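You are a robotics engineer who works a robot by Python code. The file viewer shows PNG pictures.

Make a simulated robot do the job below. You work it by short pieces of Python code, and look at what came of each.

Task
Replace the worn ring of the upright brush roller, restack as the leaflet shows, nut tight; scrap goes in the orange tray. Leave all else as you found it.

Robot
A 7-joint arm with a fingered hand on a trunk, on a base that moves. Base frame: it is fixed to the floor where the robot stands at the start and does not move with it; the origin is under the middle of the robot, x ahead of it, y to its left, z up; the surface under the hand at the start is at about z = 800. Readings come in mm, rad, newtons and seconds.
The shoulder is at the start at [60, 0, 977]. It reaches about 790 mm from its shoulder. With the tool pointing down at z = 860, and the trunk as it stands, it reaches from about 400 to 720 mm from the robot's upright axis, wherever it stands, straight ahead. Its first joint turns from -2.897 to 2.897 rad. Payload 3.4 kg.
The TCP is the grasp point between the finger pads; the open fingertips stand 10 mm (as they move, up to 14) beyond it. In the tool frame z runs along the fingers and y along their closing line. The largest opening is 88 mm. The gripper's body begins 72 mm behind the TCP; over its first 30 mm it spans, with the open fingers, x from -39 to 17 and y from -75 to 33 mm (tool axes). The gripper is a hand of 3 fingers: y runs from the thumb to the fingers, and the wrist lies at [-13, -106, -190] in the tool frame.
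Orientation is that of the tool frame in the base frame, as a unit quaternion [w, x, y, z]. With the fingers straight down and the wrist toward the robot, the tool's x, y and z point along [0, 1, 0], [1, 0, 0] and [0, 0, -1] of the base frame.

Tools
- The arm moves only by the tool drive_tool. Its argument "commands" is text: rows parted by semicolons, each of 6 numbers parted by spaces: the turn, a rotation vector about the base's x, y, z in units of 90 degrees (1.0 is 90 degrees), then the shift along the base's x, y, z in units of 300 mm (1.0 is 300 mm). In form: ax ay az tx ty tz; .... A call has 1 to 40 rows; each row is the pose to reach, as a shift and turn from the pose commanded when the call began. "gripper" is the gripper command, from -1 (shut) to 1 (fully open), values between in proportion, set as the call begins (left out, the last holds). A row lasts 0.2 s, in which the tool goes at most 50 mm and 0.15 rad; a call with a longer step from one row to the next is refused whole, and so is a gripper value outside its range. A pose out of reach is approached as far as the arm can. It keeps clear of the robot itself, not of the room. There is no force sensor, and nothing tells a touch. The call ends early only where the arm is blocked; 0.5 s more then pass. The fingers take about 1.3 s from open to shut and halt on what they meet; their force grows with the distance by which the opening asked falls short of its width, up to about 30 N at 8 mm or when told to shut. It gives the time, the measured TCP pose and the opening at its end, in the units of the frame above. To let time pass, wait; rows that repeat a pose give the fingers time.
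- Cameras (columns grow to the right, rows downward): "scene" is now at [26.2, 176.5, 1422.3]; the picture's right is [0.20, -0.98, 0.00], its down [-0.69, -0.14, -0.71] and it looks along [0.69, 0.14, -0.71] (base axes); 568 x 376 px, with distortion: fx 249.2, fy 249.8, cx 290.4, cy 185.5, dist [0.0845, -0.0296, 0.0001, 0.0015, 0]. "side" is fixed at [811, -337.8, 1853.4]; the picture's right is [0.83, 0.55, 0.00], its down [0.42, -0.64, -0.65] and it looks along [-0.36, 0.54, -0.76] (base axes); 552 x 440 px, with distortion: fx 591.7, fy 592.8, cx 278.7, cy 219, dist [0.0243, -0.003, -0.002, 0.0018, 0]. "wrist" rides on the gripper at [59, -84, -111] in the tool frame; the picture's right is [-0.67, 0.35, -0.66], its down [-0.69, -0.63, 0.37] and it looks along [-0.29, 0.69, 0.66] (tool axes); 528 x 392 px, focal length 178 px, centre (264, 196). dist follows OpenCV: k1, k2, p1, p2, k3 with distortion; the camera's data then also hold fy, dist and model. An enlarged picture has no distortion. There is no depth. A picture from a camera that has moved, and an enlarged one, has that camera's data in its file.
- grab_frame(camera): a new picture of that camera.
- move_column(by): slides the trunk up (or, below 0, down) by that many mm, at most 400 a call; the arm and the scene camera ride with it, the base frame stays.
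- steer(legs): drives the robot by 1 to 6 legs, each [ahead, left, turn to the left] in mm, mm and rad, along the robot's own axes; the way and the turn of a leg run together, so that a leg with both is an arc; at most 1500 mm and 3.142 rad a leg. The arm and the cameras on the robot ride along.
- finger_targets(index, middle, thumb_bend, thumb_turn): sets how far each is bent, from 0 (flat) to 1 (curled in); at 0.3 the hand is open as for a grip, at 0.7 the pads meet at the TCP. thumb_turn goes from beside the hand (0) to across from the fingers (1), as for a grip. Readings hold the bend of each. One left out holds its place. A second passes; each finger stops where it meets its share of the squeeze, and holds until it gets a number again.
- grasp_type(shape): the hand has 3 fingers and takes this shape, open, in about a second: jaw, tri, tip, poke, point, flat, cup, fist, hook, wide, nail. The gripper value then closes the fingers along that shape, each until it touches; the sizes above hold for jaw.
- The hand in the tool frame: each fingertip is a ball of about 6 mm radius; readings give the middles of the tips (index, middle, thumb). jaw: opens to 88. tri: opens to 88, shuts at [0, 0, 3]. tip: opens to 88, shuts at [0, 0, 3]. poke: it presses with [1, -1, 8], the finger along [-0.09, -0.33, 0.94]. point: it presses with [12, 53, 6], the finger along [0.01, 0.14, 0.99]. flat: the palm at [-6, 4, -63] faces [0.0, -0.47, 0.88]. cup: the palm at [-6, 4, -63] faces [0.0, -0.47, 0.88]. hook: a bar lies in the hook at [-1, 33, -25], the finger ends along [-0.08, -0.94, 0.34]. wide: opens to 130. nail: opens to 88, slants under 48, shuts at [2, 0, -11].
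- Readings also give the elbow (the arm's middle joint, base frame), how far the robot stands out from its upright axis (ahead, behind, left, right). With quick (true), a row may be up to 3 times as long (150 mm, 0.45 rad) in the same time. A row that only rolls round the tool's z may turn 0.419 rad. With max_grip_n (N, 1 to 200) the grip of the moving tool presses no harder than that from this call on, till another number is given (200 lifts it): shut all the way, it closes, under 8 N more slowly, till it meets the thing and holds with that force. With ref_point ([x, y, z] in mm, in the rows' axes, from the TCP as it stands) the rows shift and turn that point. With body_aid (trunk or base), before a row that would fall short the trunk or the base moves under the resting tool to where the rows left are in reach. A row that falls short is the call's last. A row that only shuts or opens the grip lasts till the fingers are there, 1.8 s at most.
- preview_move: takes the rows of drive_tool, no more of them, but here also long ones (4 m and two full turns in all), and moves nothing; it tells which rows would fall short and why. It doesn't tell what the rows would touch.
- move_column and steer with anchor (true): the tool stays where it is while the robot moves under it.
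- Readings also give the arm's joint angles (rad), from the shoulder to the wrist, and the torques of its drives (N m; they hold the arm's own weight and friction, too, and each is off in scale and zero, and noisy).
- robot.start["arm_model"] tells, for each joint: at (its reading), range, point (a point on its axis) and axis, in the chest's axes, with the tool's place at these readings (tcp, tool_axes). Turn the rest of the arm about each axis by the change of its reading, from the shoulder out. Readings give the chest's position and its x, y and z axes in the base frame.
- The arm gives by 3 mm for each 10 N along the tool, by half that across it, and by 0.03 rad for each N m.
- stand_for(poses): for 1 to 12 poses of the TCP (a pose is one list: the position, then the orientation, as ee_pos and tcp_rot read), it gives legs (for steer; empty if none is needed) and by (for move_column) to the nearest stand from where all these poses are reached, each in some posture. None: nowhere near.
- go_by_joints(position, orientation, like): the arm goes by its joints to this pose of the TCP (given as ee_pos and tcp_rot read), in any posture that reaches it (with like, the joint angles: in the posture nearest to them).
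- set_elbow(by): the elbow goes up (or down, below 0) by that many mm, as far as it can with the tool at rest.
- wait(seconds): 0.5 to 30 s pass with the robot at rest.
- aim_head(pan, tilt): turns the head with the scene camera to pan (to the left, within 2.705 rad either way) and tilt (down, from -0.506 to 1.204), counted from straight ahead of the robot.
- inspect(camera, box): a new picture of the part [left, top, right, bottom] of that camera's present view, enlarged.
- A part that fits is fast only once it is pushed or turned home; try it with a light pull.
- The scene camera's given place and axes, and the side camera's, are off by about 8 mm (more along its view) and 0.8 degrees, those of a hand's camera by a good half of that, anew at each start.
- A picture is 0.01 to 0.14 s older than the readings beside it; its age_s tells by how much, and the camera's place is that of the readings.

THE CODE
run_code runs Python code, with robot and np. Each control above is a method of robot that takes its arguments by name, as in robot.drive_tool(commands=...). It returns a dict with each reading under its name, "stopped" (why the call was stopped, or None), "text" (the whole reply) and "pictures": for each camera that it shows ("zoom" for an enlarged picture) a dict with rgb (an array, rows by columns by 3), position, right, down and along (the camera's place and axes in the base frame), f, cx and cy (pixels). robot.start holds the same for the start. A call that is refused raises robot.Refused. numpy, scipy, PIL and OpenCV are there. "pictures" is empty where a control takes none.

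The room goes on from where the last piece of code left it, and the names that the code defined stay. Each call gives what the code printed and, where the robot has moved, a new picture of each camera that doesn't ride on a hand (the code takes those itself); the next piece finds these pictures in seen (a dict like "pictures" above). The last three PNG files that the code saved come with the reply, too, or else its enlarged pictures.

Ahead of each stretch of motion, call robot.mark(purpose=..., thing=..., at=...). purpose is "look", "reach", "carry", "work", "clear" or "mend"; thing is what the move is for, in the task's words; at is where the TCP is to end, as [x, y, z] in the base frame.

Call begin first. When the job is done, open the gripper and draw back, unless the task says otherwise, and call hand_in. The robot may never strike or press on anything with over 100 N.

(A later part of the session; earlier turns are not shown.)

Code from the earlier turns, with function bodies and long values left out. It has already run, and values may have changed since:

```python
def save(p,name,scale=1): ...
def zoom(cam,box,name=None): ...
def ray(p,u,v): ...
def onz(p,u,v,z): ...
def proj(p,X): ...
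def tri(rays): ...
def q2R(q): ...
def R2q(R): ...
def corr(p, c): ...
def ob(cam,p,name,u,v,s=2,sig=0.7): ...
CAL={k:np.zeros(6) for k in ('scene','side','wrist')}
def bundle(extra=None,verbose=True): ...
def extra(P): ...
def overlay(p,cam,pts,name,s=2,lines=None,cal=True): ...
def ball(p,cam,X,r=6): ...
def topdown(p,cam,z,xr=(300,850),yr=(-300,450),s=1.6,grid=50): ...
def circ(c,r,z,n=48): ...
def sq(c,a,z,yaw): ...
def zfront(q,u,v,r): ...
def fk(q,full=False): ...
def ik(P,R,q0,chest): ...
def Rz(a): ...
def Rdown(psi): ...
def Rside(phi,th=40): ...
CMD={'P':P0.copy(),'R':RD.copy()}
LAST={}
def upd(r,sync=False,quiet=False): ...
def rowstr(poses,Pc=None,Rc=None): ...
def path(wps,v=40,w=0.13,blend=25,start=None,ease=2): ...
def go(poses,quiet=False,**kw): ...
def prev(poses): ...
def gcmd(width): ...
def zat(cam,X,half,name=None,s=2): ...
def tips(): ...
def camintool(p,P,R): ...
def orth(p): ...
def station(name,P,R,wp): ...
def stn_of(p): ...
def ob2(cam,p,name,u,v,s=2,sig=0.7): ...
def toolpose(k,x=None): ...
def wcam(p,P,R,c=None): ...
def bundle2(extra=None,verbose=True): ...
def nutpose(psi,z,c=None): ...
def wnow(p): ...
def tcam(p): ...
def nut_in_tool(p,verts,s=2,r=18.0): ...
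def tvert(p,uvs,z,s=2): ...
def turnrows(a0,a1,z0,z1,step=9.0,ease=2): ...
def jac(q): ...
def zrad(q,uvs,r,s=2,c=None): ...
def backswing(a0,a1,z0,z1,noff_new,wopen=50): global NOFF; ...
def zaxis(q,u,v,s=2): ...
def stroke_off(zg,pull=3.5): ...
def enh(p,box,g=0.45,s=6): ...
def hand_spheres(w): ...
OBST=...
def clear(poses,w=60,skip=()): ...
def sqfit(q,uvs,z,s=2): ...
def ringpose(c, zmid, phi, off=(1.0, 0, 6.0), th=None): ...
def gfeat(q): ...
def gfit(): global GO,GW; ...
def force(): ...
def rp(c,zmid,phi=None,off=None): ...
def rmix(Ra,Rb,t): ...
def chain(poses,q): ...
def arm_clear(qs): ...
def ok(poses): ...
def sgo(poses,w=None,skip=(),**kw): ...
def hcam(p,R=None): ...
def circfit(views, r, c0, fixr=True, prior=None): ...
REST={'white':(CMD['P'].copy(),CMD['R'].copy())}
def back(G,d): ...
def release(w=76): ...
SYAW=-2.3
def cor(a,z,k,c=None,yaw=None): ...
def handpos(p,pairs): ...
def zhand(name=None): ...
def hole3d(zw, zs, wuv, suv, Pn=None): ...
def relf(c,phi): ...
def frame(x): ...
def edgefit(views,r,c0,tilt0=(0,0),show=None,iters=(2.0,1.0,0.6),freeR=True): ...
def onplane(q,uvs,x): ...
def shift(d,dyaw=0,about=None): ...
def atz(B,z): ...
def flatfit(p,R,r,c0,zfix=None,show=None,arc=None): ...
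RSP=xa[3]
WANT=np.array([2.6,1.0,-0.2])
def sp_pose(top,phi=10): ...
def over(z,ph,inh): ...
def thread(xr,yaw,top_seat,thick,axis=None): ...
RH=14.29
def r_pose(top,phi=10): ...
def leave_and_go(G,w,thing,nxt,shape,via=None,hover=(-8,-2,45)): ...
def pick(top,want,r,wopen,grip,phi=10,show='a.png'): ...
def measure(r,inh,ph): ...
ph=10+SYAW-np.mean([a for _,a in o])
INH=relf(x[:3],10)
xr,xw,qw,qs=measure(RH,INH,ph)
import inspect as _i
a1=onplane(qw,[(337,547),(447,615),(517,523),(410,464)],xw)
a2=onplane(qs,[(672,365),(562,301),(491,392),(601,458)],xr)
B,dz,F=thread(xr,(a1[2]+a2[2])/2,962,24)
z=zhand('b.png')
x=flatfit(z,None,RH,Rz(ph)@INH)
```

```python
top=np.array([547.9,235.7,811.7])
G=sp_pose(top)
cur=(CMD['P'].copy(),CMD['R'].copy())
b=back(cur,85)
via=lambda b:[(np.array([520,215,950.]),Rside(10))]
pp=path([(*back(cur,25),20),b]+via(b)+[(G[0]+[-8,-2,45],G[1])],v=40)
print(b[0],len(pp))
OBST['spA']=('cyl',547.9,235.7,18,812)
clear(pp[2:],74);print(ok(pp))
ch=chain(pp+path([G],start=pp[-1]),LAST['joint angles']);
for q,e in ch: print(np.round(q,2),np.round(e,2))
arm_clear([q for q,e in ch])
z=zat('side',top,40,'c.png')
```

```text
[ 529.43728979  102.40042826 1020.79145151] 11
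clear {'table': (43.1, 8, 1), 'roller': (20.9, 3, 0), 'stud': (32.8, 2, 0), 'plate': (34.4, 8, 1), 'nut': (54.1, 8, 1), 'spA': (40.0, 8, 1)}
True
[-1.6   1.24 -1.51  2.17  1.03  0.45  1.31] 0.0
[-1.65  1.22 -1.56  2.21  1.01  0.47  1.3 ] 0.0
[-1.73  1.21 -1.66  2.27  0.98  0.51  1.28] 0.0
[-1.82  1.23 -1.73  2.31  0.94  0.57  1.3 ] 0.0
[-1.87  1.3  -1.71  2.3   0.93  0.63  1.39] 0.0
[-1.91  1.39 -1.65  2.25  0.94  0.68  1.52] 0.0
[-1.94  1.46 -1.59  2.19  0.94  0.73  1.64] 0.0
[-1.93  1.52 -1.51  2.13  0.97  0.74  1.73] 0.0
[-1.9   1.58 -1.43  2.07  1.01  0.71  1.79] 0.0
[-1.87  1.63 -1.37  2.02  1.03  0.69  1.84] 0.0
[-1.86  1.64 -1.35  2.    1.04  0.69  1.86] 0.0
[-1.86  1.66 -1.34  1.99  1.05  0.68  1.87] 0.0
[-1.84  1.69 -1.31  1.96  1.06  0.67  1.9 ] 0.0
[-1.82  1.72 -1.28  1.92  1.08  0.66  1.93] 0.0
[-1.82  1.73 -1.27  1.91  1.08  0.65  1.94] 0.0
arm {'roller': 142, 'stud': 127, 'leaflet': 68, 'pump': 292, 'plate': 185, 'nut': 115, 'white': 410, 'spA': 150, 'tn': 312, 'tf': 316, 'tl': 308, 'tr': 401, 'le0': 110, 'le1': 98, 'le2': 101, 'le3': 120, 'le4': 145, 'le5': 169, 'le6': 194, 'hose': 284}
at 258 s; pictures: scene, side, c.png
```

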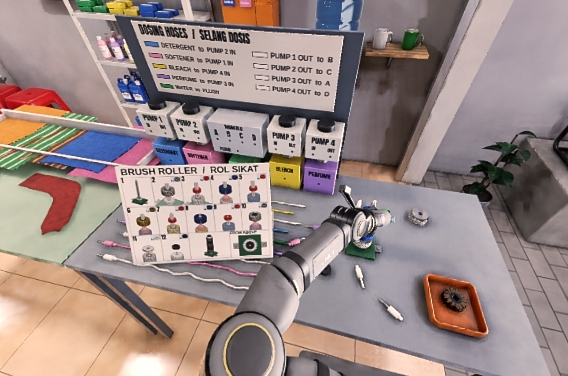

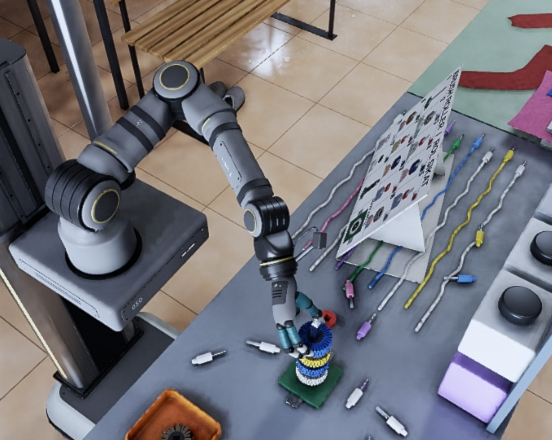

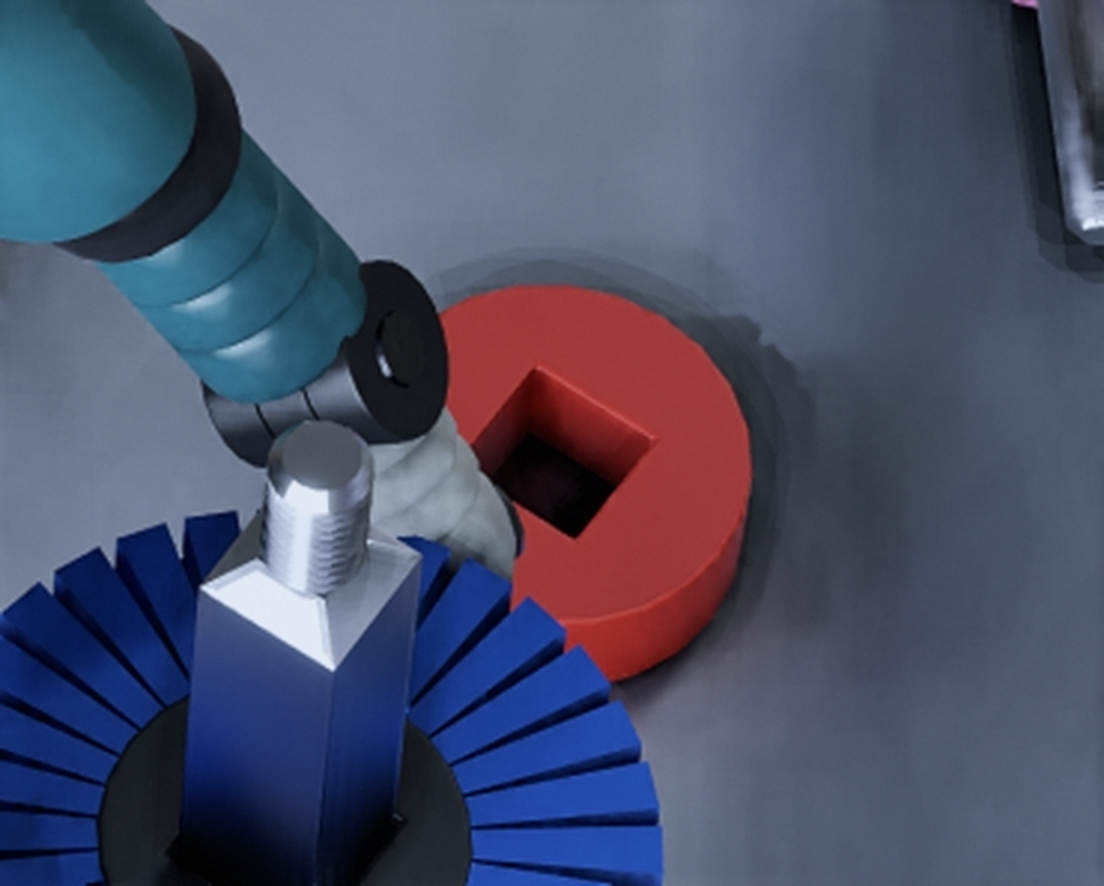

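```python
leave_and_go(G,74,'upper blue ring','last red spacer','tip',via=lambda b:[(np.array([520,215,960.]),Rside(10))])
z=zhand('b.png')
Pn=np.array(LAST['ee_pos']);print(Pn,CMD['P'])
x=flatfit(z,None,RSP,top-CMD['P'],zfix=(top-CMD['P'])[2],show='a.png');print(x[:3]+CMD['P'])
z2=zat('side',[585,113,950],60,'c.png')
```

```text
clear {'table': (43.1, 8, 1), 'roller': (24.7, 3, 0), 'stud': (32.1, 2, 0), 'plate': (34.4, 8, 1), 'nut': (54.1, 8, 1), 'spA': (40.0, 8, 1)}
t 261.5 stop None P [537.2 230.5 855.9] dP [-0.3 -1.8 -1. ] dR [-0.19 -0.05 -0.06] w 75.2 tips [[5.1, 42.8, 3.0], [-9.9, 42.7, 4.2], [-0.1, -44.2, 2.8]] 
  q [-1.864, 1.634, -1.354, 2.005, 1.033, 0.681, 1.859] tau [-0.04, -6.47, -5.87, 0.33, -0.21, -0.43, -0.08] chest [65.8, 71.8, 1072.7]
[537.3 230.6 856. ] [537.51314802 232.26370699 856.9       ]
circle [  9.89   4.47 -45.2   18.06] inl 77 88
[547.4027598  236.73683103 811.70163207]
at 262 s; pictures: scene, side, b.png, a.png, c.png
```

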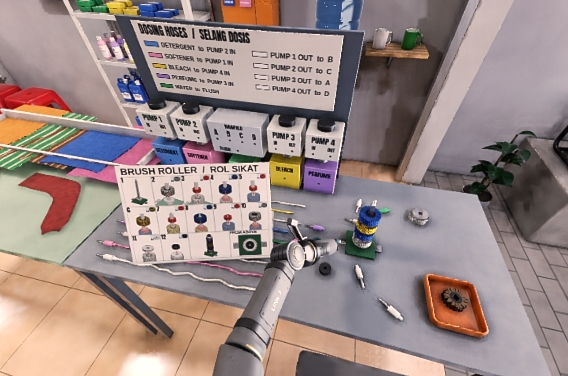

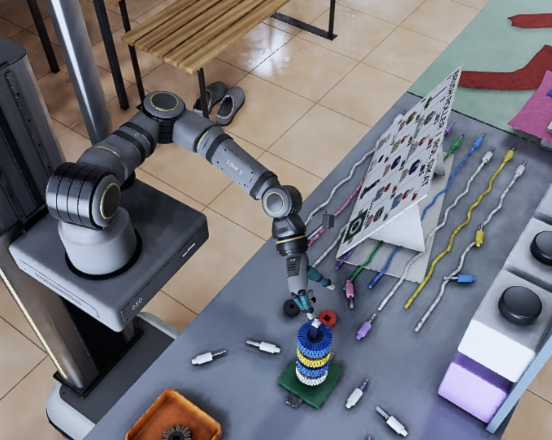

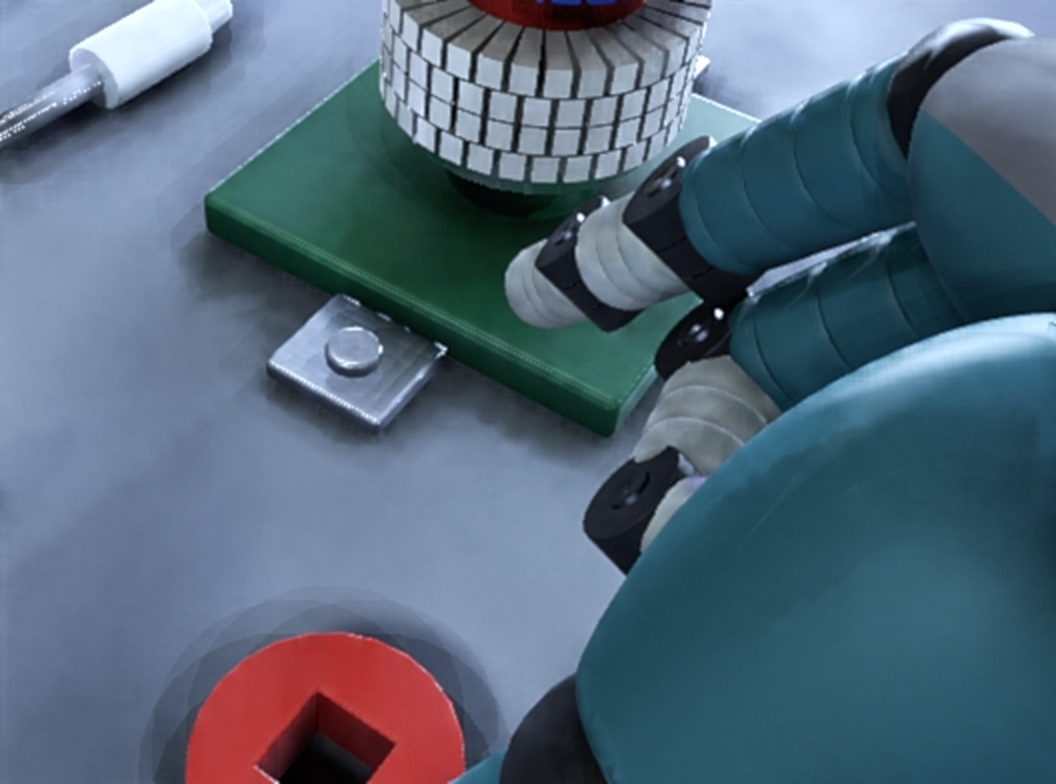

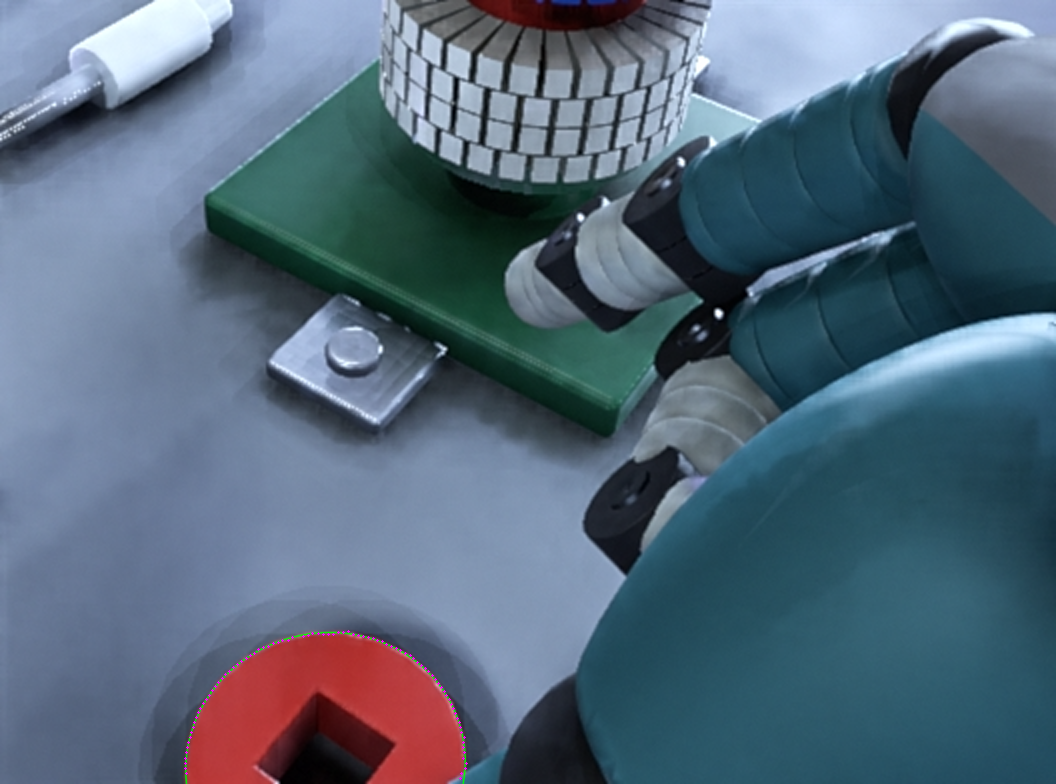

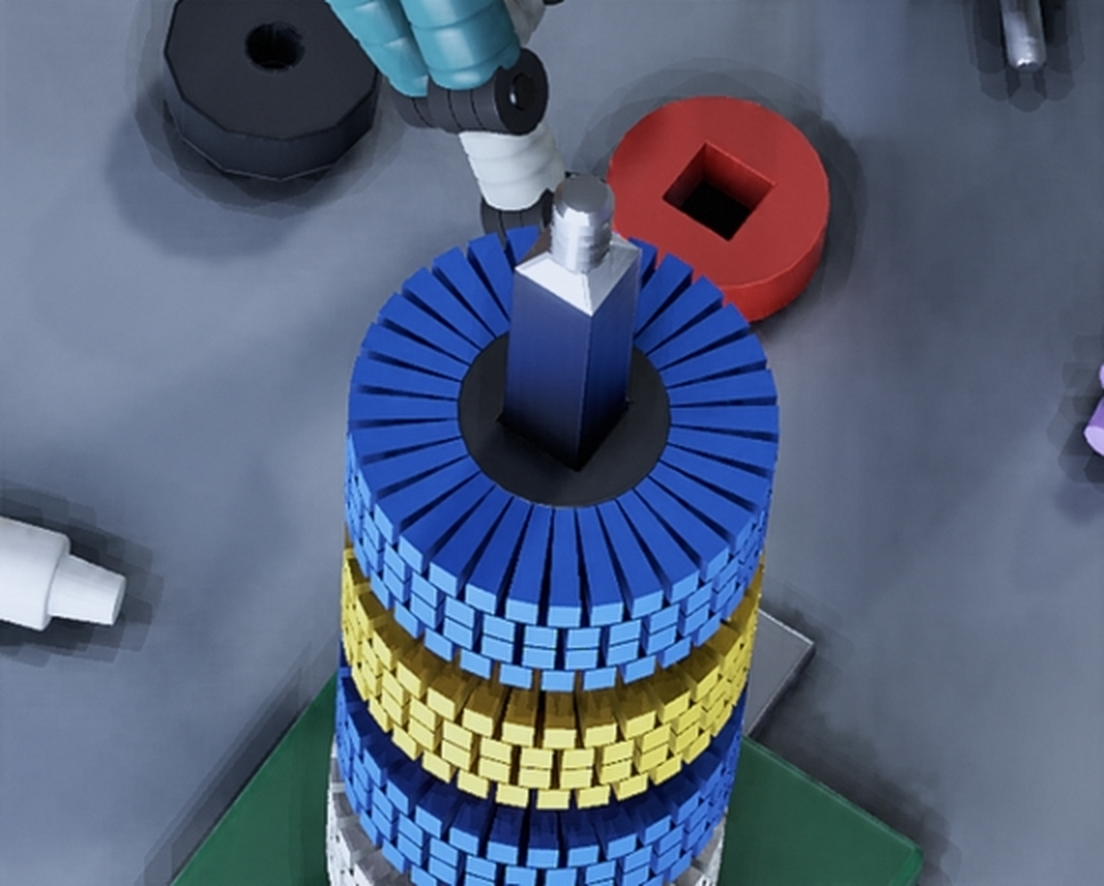

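```python
top=np.array([547.4,236.4,812.2])
z,x=pick(top,WANT,RSP,49,9)
save(z,'b.png',2)
```

```text
circle [ 2.8   0.94 -0.47 17.93] inl 111 157
off [ 0.32 -0.56 -0.27]
t 265.9 stop None P [544.6 234.8 811.3] dP [-0.4 -0.2 -1.1] dR [-0.09 -0.04 -0.02] w 29.9 tips [[0.3, 19.2, 3.1], [-6.9, -3.9, -46.5], [-0.1, -23.2, 2.0]] 
  q [-1.824, 1.733, -1.276, 1.913, 1.086, 0.656, 1.932] tau [-0.3, -6.71, -6.04, 1.08, -0.34, -0.33, -0.04] chest [64.6, 70.8, 1075.3]
(array([ 0.2,  0.4, -0.6]), array([ 0.05,  0.16, -0.19,  0.56,  0.  , -0.04, -0.02]))
circle [ 3.06  1.02 -0.6  17.93] inl 103 131
in hand [ 3.19  0.48 -0.6 ]
at 266 s; pictures: scene, side, a.png, b.png
```

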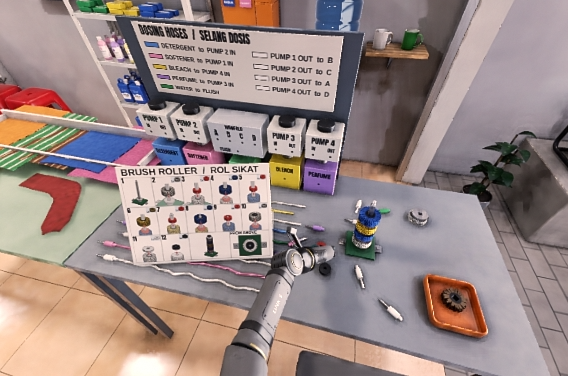

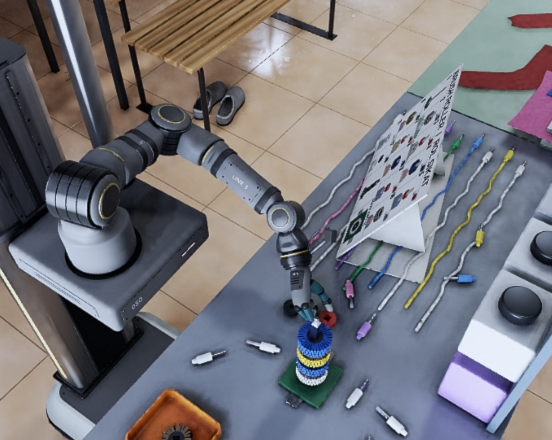

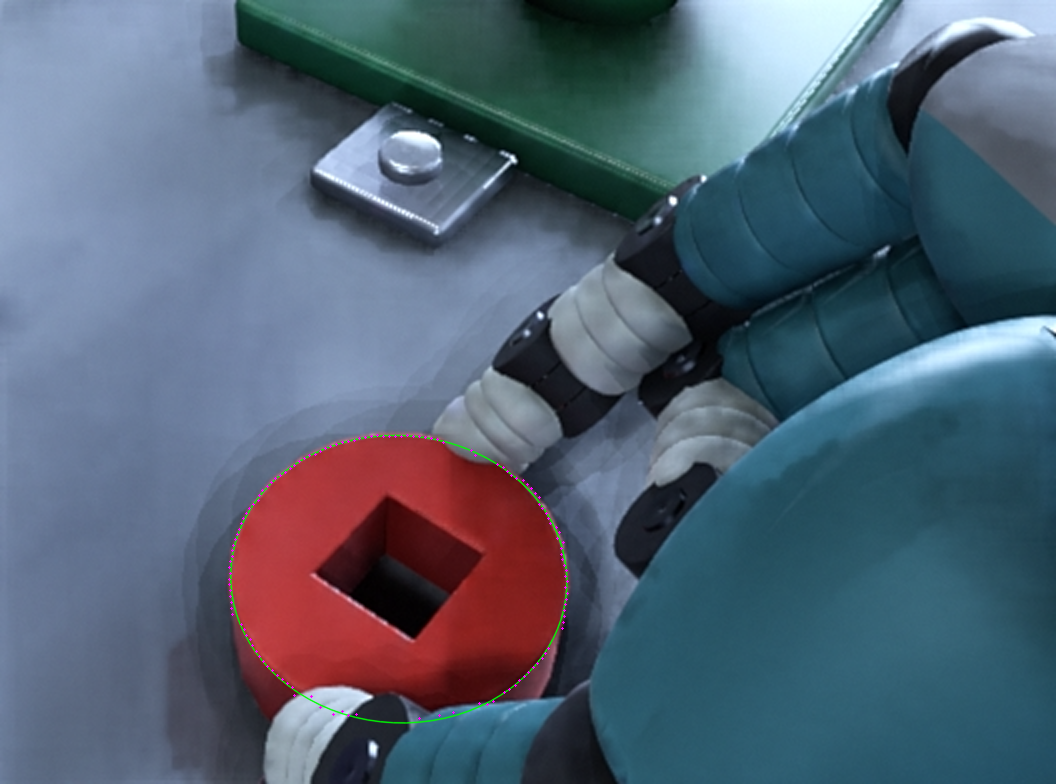

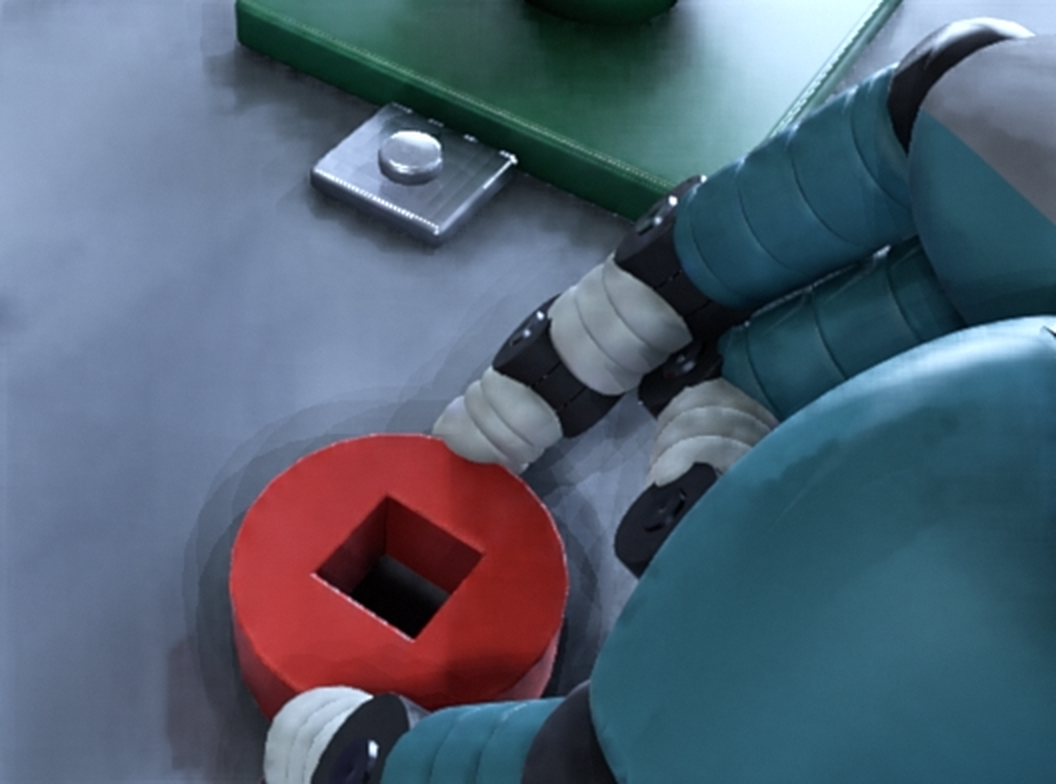

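```python
c,o=sqfit(hcam(z),[(314,573),(414,640),(485,553),(388,494)],x[2]);print(c,o)
yaw=np.mean([a for l,a in o]);ph=10+(SYAW-yaw);INH=relf(x[:3],10);print(yaw,ph,INH)
assert abs(ph-10)<5
OBST.pop('spA',None)
P0,R0=CMD['P'].copy(),CMD['R']
T=over(1036,ph,INH)
pp=path([(P0+[0,0,14],R0,10),(np.array([552,215,985.]),R0),(np.array([568,165,1050.]),T[1]),(*over(1052,ph,INH),28),(*T,12)],v=34)
robot.mark(purpose='carry',thing='last red spacer',at=list(over(974,ph,INH)[0]))
sgo(pp,32)
xr,xw,qw,qs=measure(RSP,INH,ph)
```

```text
[ 3.23  0.69 -0.6 ] [(13.13, -4.4), (13.24, -3.9), (13.02, -3.6), (13.07, -4.4)]
-4.075 11.775 [ 3.19  0.48 -0.6 ]
clear {'table': (1.2, 0, 1), 'roller': (42.7, 5, 5), 'stud': (11.8, 13, 1), 'plate': (14.8, 0, 4), 'nut': (26.5, 0, 8)}
t 269.1 stop None P [ 582.5  111.  1037.1] dP [ 0.2 -0.7  0.5] dR [-0.07  0.03 -0.19] w 30.0 tips [[0.3, 19.2, 3.1], [-6.3, -2.2, -48.5], [-0.1, -23.2, 2.0]] 
  q [-1.632, 1.171, -1.73, 2.112, 0.915, 0.602, 1.244] tau [-0.33, -5.05, -5.4, -1.94, -0.04, -0.63, 0.0] chest [64.0, 71.7, 1076.7]
centre [ 585.41  112.93 1036.38] lean (deg toward +x,+y) [0.3 0.4] r 17.88 inl 86 102
centre [ 586.21  113.04 1036.38] lean (deg toward +x,+y) [0.1 1.2] r 17.83 inl 98 112
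at 269 s; pictures: scene, side, b.png, c.png, a.png
```

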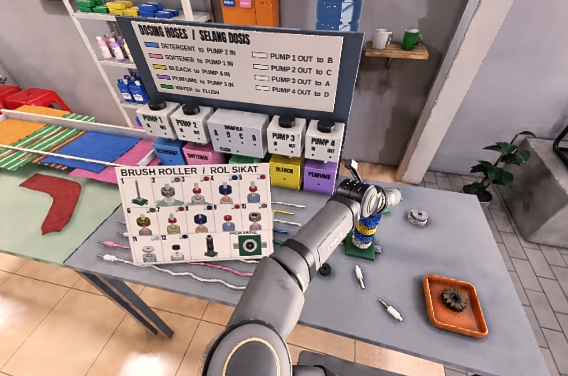

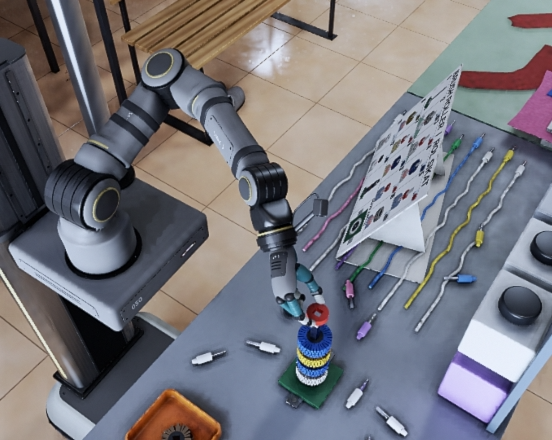

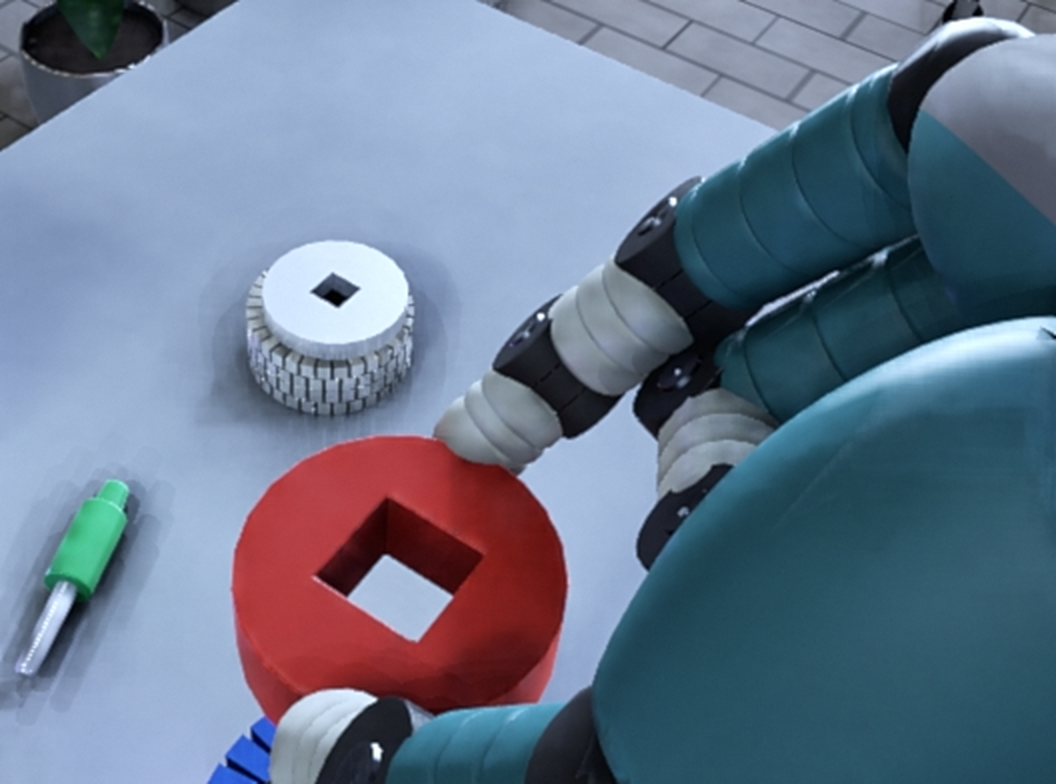

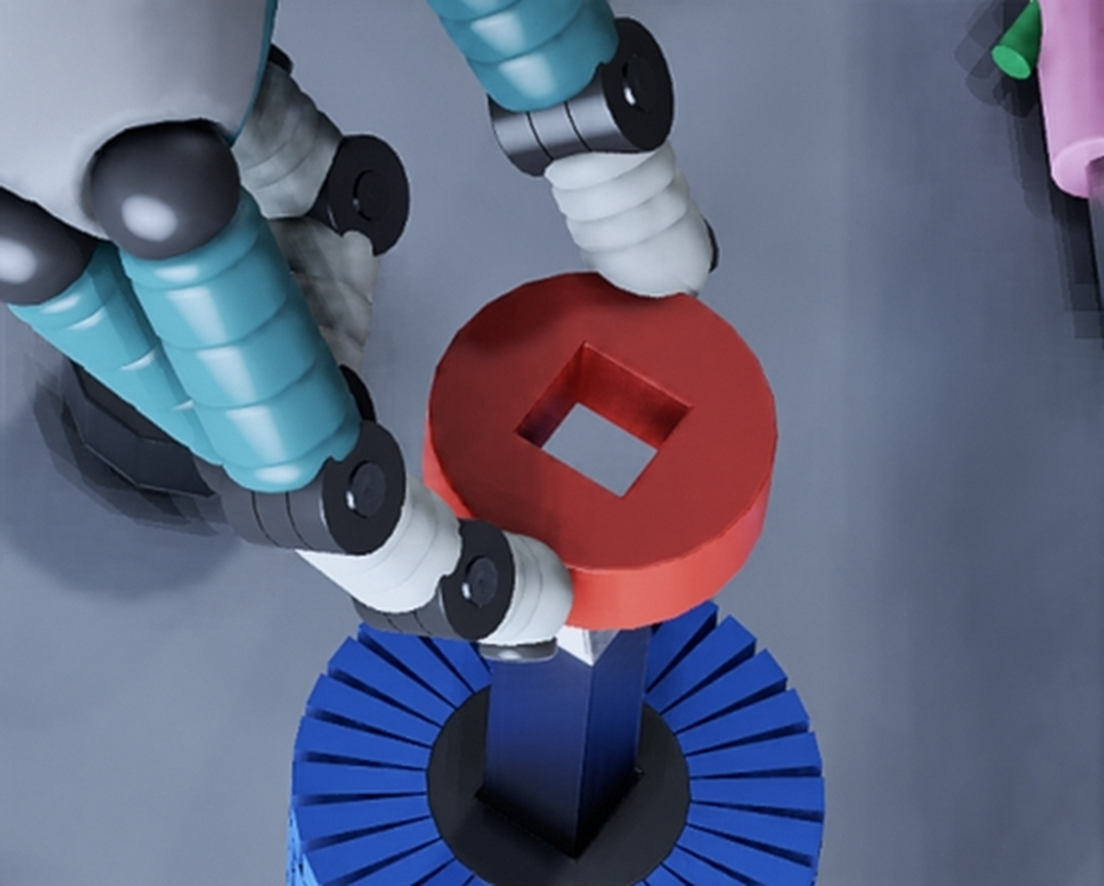

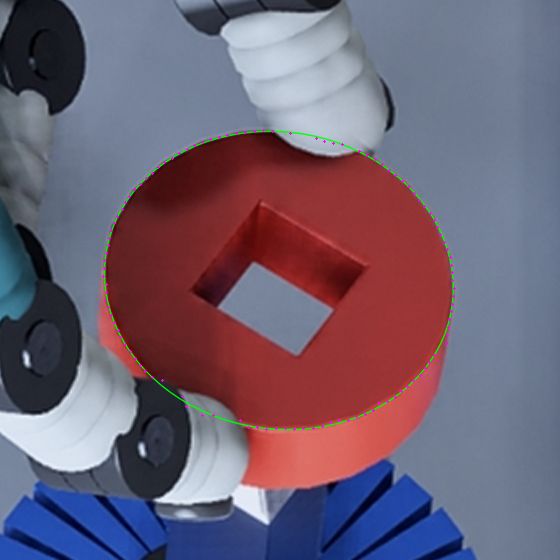

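```python
a1=onplane(qw,[(315,576),(416,642),(485,556),(388,497)],xw);a2=onplane(qs,[(693,408),(585,342),(514,431),(622,498)],xr);print(a1,a2)
B,dz,F=thread(xr,(a1[2]+a2[2])/2,974,12)
z=zhand('b.png');x=flatfit(z,None,RSP,Rz(ph)@INH);d=relf(x[:3],ph)-INH;print('shift in hand',d)
if F[2]<3 and np.abs(d).max()<1.2:
    sgo(path([(*atz(B,982+dz),12),(*atz(B,974+dz),5)]));print(force())
    z=zhand('b.png');x=flatfit(z,None,RSP,Rz(ph)@INH);print(relf(x[:3],ph)-INH)
```

```text
(array([ 585.49,  112.8 , 1036.38]), array([-2.2, -2.1, -2.1, -2.7]), -2.3) (array([ 586.26,  113.09, 1036.38]), array([-2.9, -2.4, -3. , -2.6]), -2.7)
t 271.3 stop None P [ 581.5  111.1 1004.5] dP [ 0.1 -0.5 -0.7] dR [-0.07  0.03 -0.19] w 30.0 tips [[0.3, 19.2, 3.1], [-6.3, -2.2, -48.5], [-0.1, -23.2, 2.0]] 
  q [-1.623, 1.185, -1.641, 2.147, 0.963, 0.527, 1.255] tau [-0.84, -5.18, -5.41, -1.83, -0.02, -0.65, -0.03] chest [64.0, 71.7, 1076.7]
[ 0.1 -0.3 -0.2]
circle [ 2.98  0.91 -0.96 17.93] inl 116 141
shift in hand [-0.08 -0.2  -0.36]
t 272.8 stop None P [581.6 109.8 974.6] dP [ 0.2 -1.8  0.4] dR [-0.07  0.03 -0.19] w 30.0 tips [[0.3, 19.2, 3.1], [-6.3, -2.2, -48.5], [-0.1, -23.2, 2.0]] 
  q [-1.6, 1.194, -1.545, 2.168, 1.014, 0.445, 1.26] tau [0.08, -5.93, -5.44, -1.71, -0.02, -0.65, -0.07] chest [64.0, 71.7, 1076.7]
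(array([-1.3,  0.8,  0.8]), array([ 0.43, -0.09,  0.05,  0.4 ,  0.12, -0.14, -0.05]))
circle [ 2.44  1.8   0.65 17.93] inl 77 121
[-0.44  0.78  1.25]
at 273 s; pictures: scene, side, b.png
```

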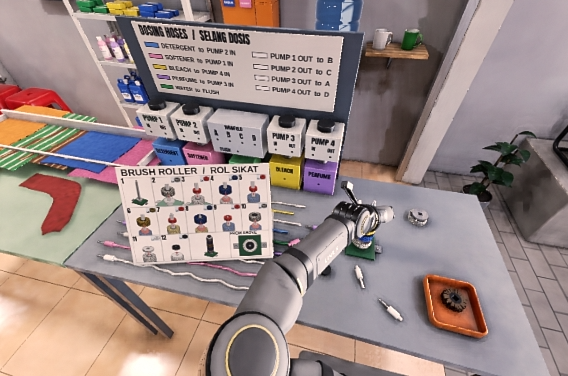

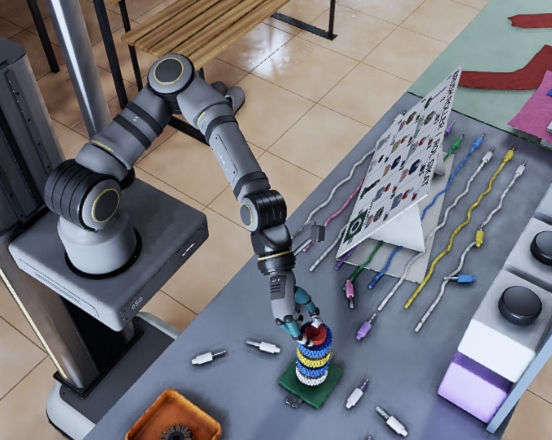

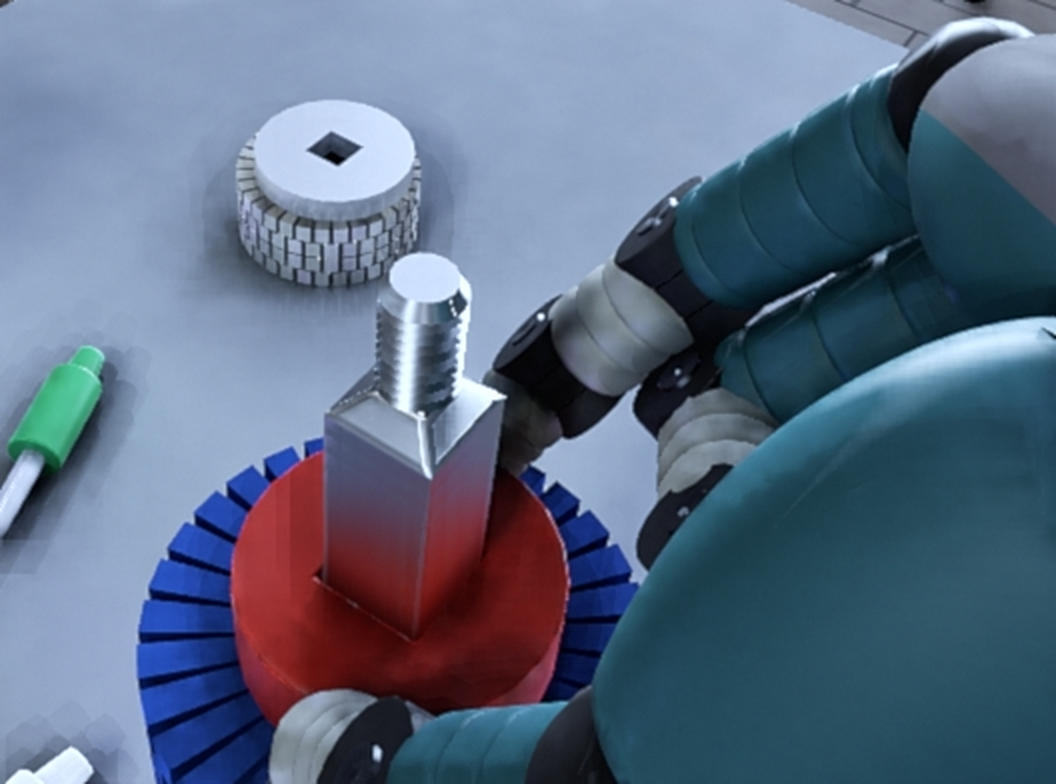

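```python
OBST['sp']=('cyl',585.3,112.8,18,974)
zs=zat('side',[734,-85,825],45,'c.png');qs=corr(zs,CAL['side'])
xs=edgefit([(qs,zs)],25,np.array([733.8,-85.2,831.5]),show='a.png')
top=np.array([735.0,-84.6,823.7])
G=r_pose(top);print(G[0],REST['white'][0])
cur=(CMD['P'].copy(),CMD['R'].copy());b=back(cur,85)
via=lambda b:[(np.array([590,-10,1040.]),Rside(10)),(np.array([700,-80,950.]),Rside(10))]
pp=path([(*back(cur,25),20),b]+via(b)+[(G[0]+[-8,-2,50],G[1])],v=40)
clear(pp[2:],60);print(ok(pp),len(pp))
ch=chain(pp+path([G],start=pp[-1]),LAST['joint angles']);
for q,e in ch: print(np.round(q,2),np.round(e,2))
arm_clear([q for q,e in ch])
```

```text
Traceback (most recent call last):
  File "code104", line 3, in <module>
    xs=edgefit([(qs,zs)],25,np.array([733.8,-85.2,831.5]),show='a.png')
  File "code75", line 26, in edgefit
    s=least_squares(res,x,x_scale=[1,1,1,.02,.02,1],loss='cauchy',f_scale=0.1);x=s.x
  File "code75", line 22, in res
    o=np.array(q['position']);X=o+D*(((x[:3]-o)@n)/(D@n))[:,None];out.append(np.linalg.norm(X-x[:3],axis=1)-x[5])
                                                    ~^~
ValueError: matmul: Input operand 1 has a mismatch in its core dimension 0, with gufunc signature (n?,k),(k,m?)->(n?,m?) (size 3 is different from 0)
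at 273 s; pictures: c.png
```

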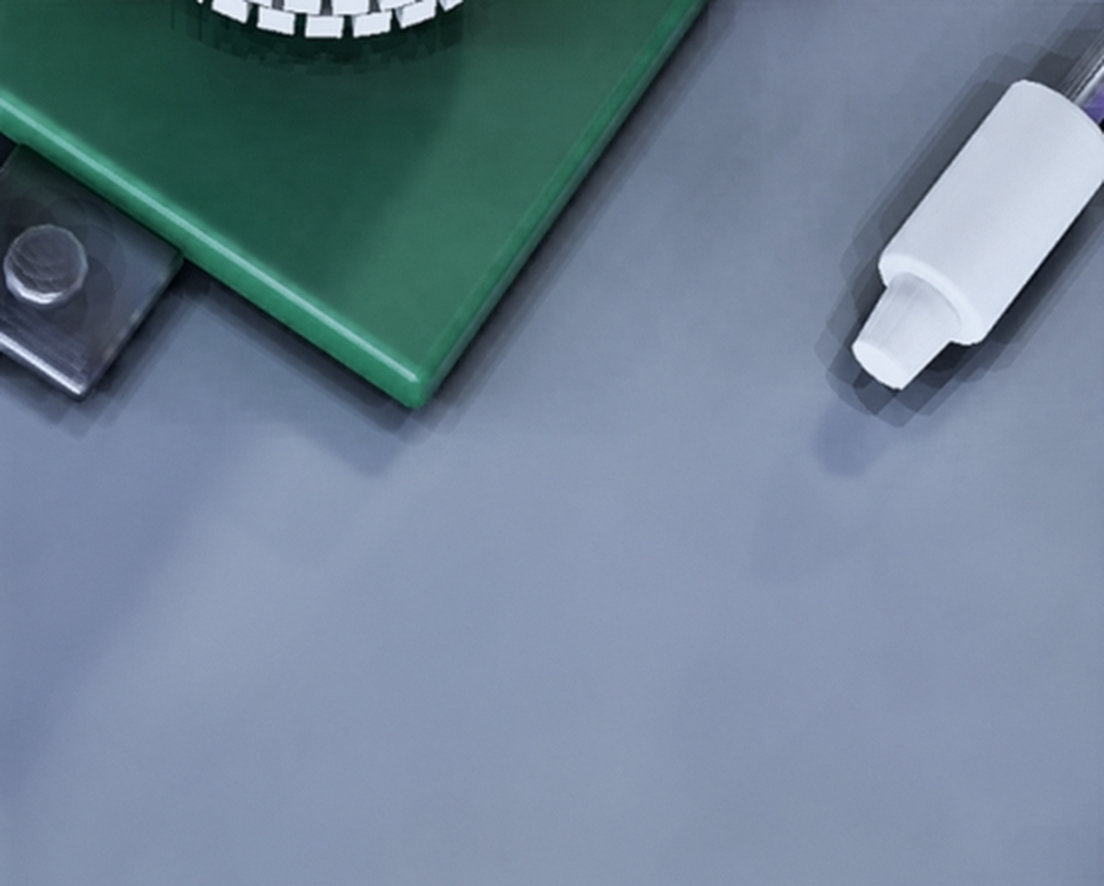

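```python
top=np.array([735.0,-84.6,823.7])
G=r_pose(top);print(G[0],REST['white'][0])
cur=(CMD['P'].copy(),CMD['R'].copy());b=back(cur,85)
via=lambda b:[(np.array([590,-10,1040.]),Rside(10)),(np.array([700,-80,950.]),Rside(10))]
pp=path([(*back(cur,25),20),b]+via(b)+[(G[0]+[-8,-2,50],G[1])],v=40)
clear(pp[2:],60);print(ok(pp),len(pp))
ch=chain(pp+path([G],start=pp[-1]),LAST['joint angles']);
for (q,e),p in zip(ch,pp+path([G],start=pp[-1])): print(p[0].round(),np.round(q,2),np.round(e,2))
arm_clear([q for q,e in ch])
```

```text
[734.54232576 -84.88378564 817.5       ] [734.31063457 -85.12155372 817.5       ]
clear {'table': (53.7, 12, 1), 'roller': (42.0, 0, 1), 'stud': (31.1, 0, 0), 'white': (22.1, 12, 1), 'sp': (40.2, 0, 1)}
True 15
[578. 111. 978.] [-1.62  1.19 -1.56  2.18  1.01  0.45  1.25] 0.0
[569. 109. 990.] [-1.66  1.17 -1.61  2.22  0.99  0.47  1.24] 0.0
[ 550.  105. 1012.] [-1.75  1.16 -1.71  2.27  0.95  0.52  1.22] 0.0
[ 539.   93. 1032.] [-1.79  1.14 -1.81  2.31  0.92  0.54  1.17] 0.0
[ 546.   68. 1040.] [-1.72  1.06 -1.82  2.3   0.92  0.5   1.09] 0.0
[ 564.   35. 1040.] [-1.59  0.96 -1.77  2.25  0.93  0.42  1.  ] 0.0
[ 584.    4. 1038.] [-1.43  0.86 -1.69  2.19  0.94  0.35  0.92] 0.0
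[ 606.  -19. 1026.] [-1.25  0.8  -1.55  2.11  0.96  0.28  0.86] 0.0
[ 632.  -37. 1006.] [-1.05  0.79 -1.38  2.02  1.    0.22  0.81] 0.0
[658. -53. 985.] [-0.86  0.82 -1.21  1.9   1.05  0.18  0.76] 0.0
[683. -69. 963.] [-0.69  0.88 -1.09  1.78  1.08  0.16  0.73] 0.0
[703. -80. 935.] [-0.57  0.95 -0.98  1.68  1.11  0.12  0.72] 0.0
[716. -84. 902.] [-0.47  1.02 -0.88  1.59  1.14  0.07  0.71] 0.0
[724. -86. 876.] [-0.42  1.09 -0.82  1.53  1.15  0.04  0.71] 0.0
[727. -87. 868.] [-0.4   1.11 -0.81  1.5   1.15  0.03  0.72] 0.0
[728. -87. 861.] [-0.39  1.13 -0.79  1.49  1.16  0.02  0.72] 0.0
[731. -86. 842.] [-0.37  1.17 -0.76  1.45  1.16 -0.01  0.73] 0.0
[733. -85. 824.] [-0.35  1.22 -0.74  1.41  1.17 -0.03  0.74] 0.0
[735. -85. 818.] [-0.34  1.24 -0.74  1.39  1.18 -0.03  0.74] 0.0
arm {'roller': 19, 'stud': 34, 'leaflet': 177, 'pump': 226, 'plate': 101, 'nut': 200, 'white': 132, 'tn': 183, 'tf': 99, 'tl': 99, 'tr': 171, 'le0': 299, 'le1': 272, 'le2': 252, 'le3': 238, 'le4': 233, 'le5': 236, 'le6': 248, 'hose': 310, 'sp': 28}
at 273 s; pictures: scene, side
```

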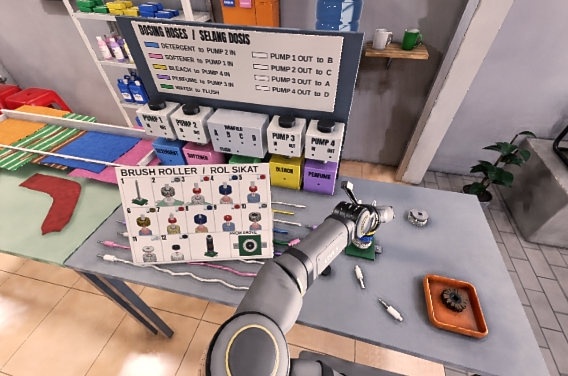

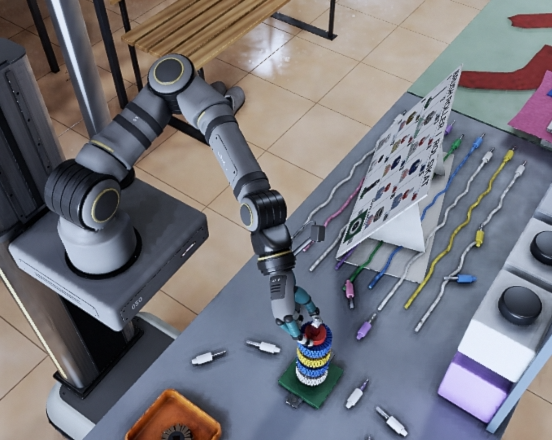

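```python
leave_and_go(G,48,'last red spacer','top white ring with washer','jaw',via=via,hover=(-8,-2,50))
z=zoom('wrist',[190,190,330,294]);save(z,'b.png',2)
w0=np.array([733.8,-85.2,831.5])
x=flatfit(z,None,25,w0-CMD['P'],zfix=(w0-CMD['P'])[2],show='a.png');print(x[:3]+CMD['P'])
arm_clear([LAST['joint angles']]+[q for q,e in chain(path([G]),LAST['joint angles'])])
z2=zat('side',[585,113,965],60,'c.png')
```

```text
clear {'table': (53.7, 12, 1), 'roller': (40.1, 0, 1), 'stud': (26.7, 0, 0), 'white': (20.8, 12, 1), 'sp': (37.3, 0, 1)}
t 278.4 stop None P [726.6 -87.4 869.3] dP [ 0.1 -0.5  1.8] dR [ 0.1  -0.17  0.17] w 48.1 tips [[-0.2, 29.7, 4.6], [-7.4, -3.1, -38.9], [-0.3, -31.3, 2.1]] 
  q [-0.389, 1.091, -0.787, 1.51, 1.119, 0.017, 0.73] tau [-0.76, -9.88, -4.34, -3.3, 0.09, -0.5, 0.0] chest [65.5, 70.3, 1076.2]
circle [  5.05   2.92 -36.    24.63] inl 99 108
[731.59326899 -83.96266701 831.50213486]
arm {'roller': 19, 'stud': 34, 'leaflet': 251, 'pump': 226, 'plate': 101, 'nut': 200, 'white': 132, 'tn': 183, 'tf': 99, 'tl': 99, 'tr': 171, 'le0': 328, 'le1': 310, 'le2': 298, 'le3': 293, 'le4': 295, 'le5': 302, 'le6': 316, 'hose': 310, 'sp': 28}
at 280 s; pictures: scene, side, b.png, a.png, c.png
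```

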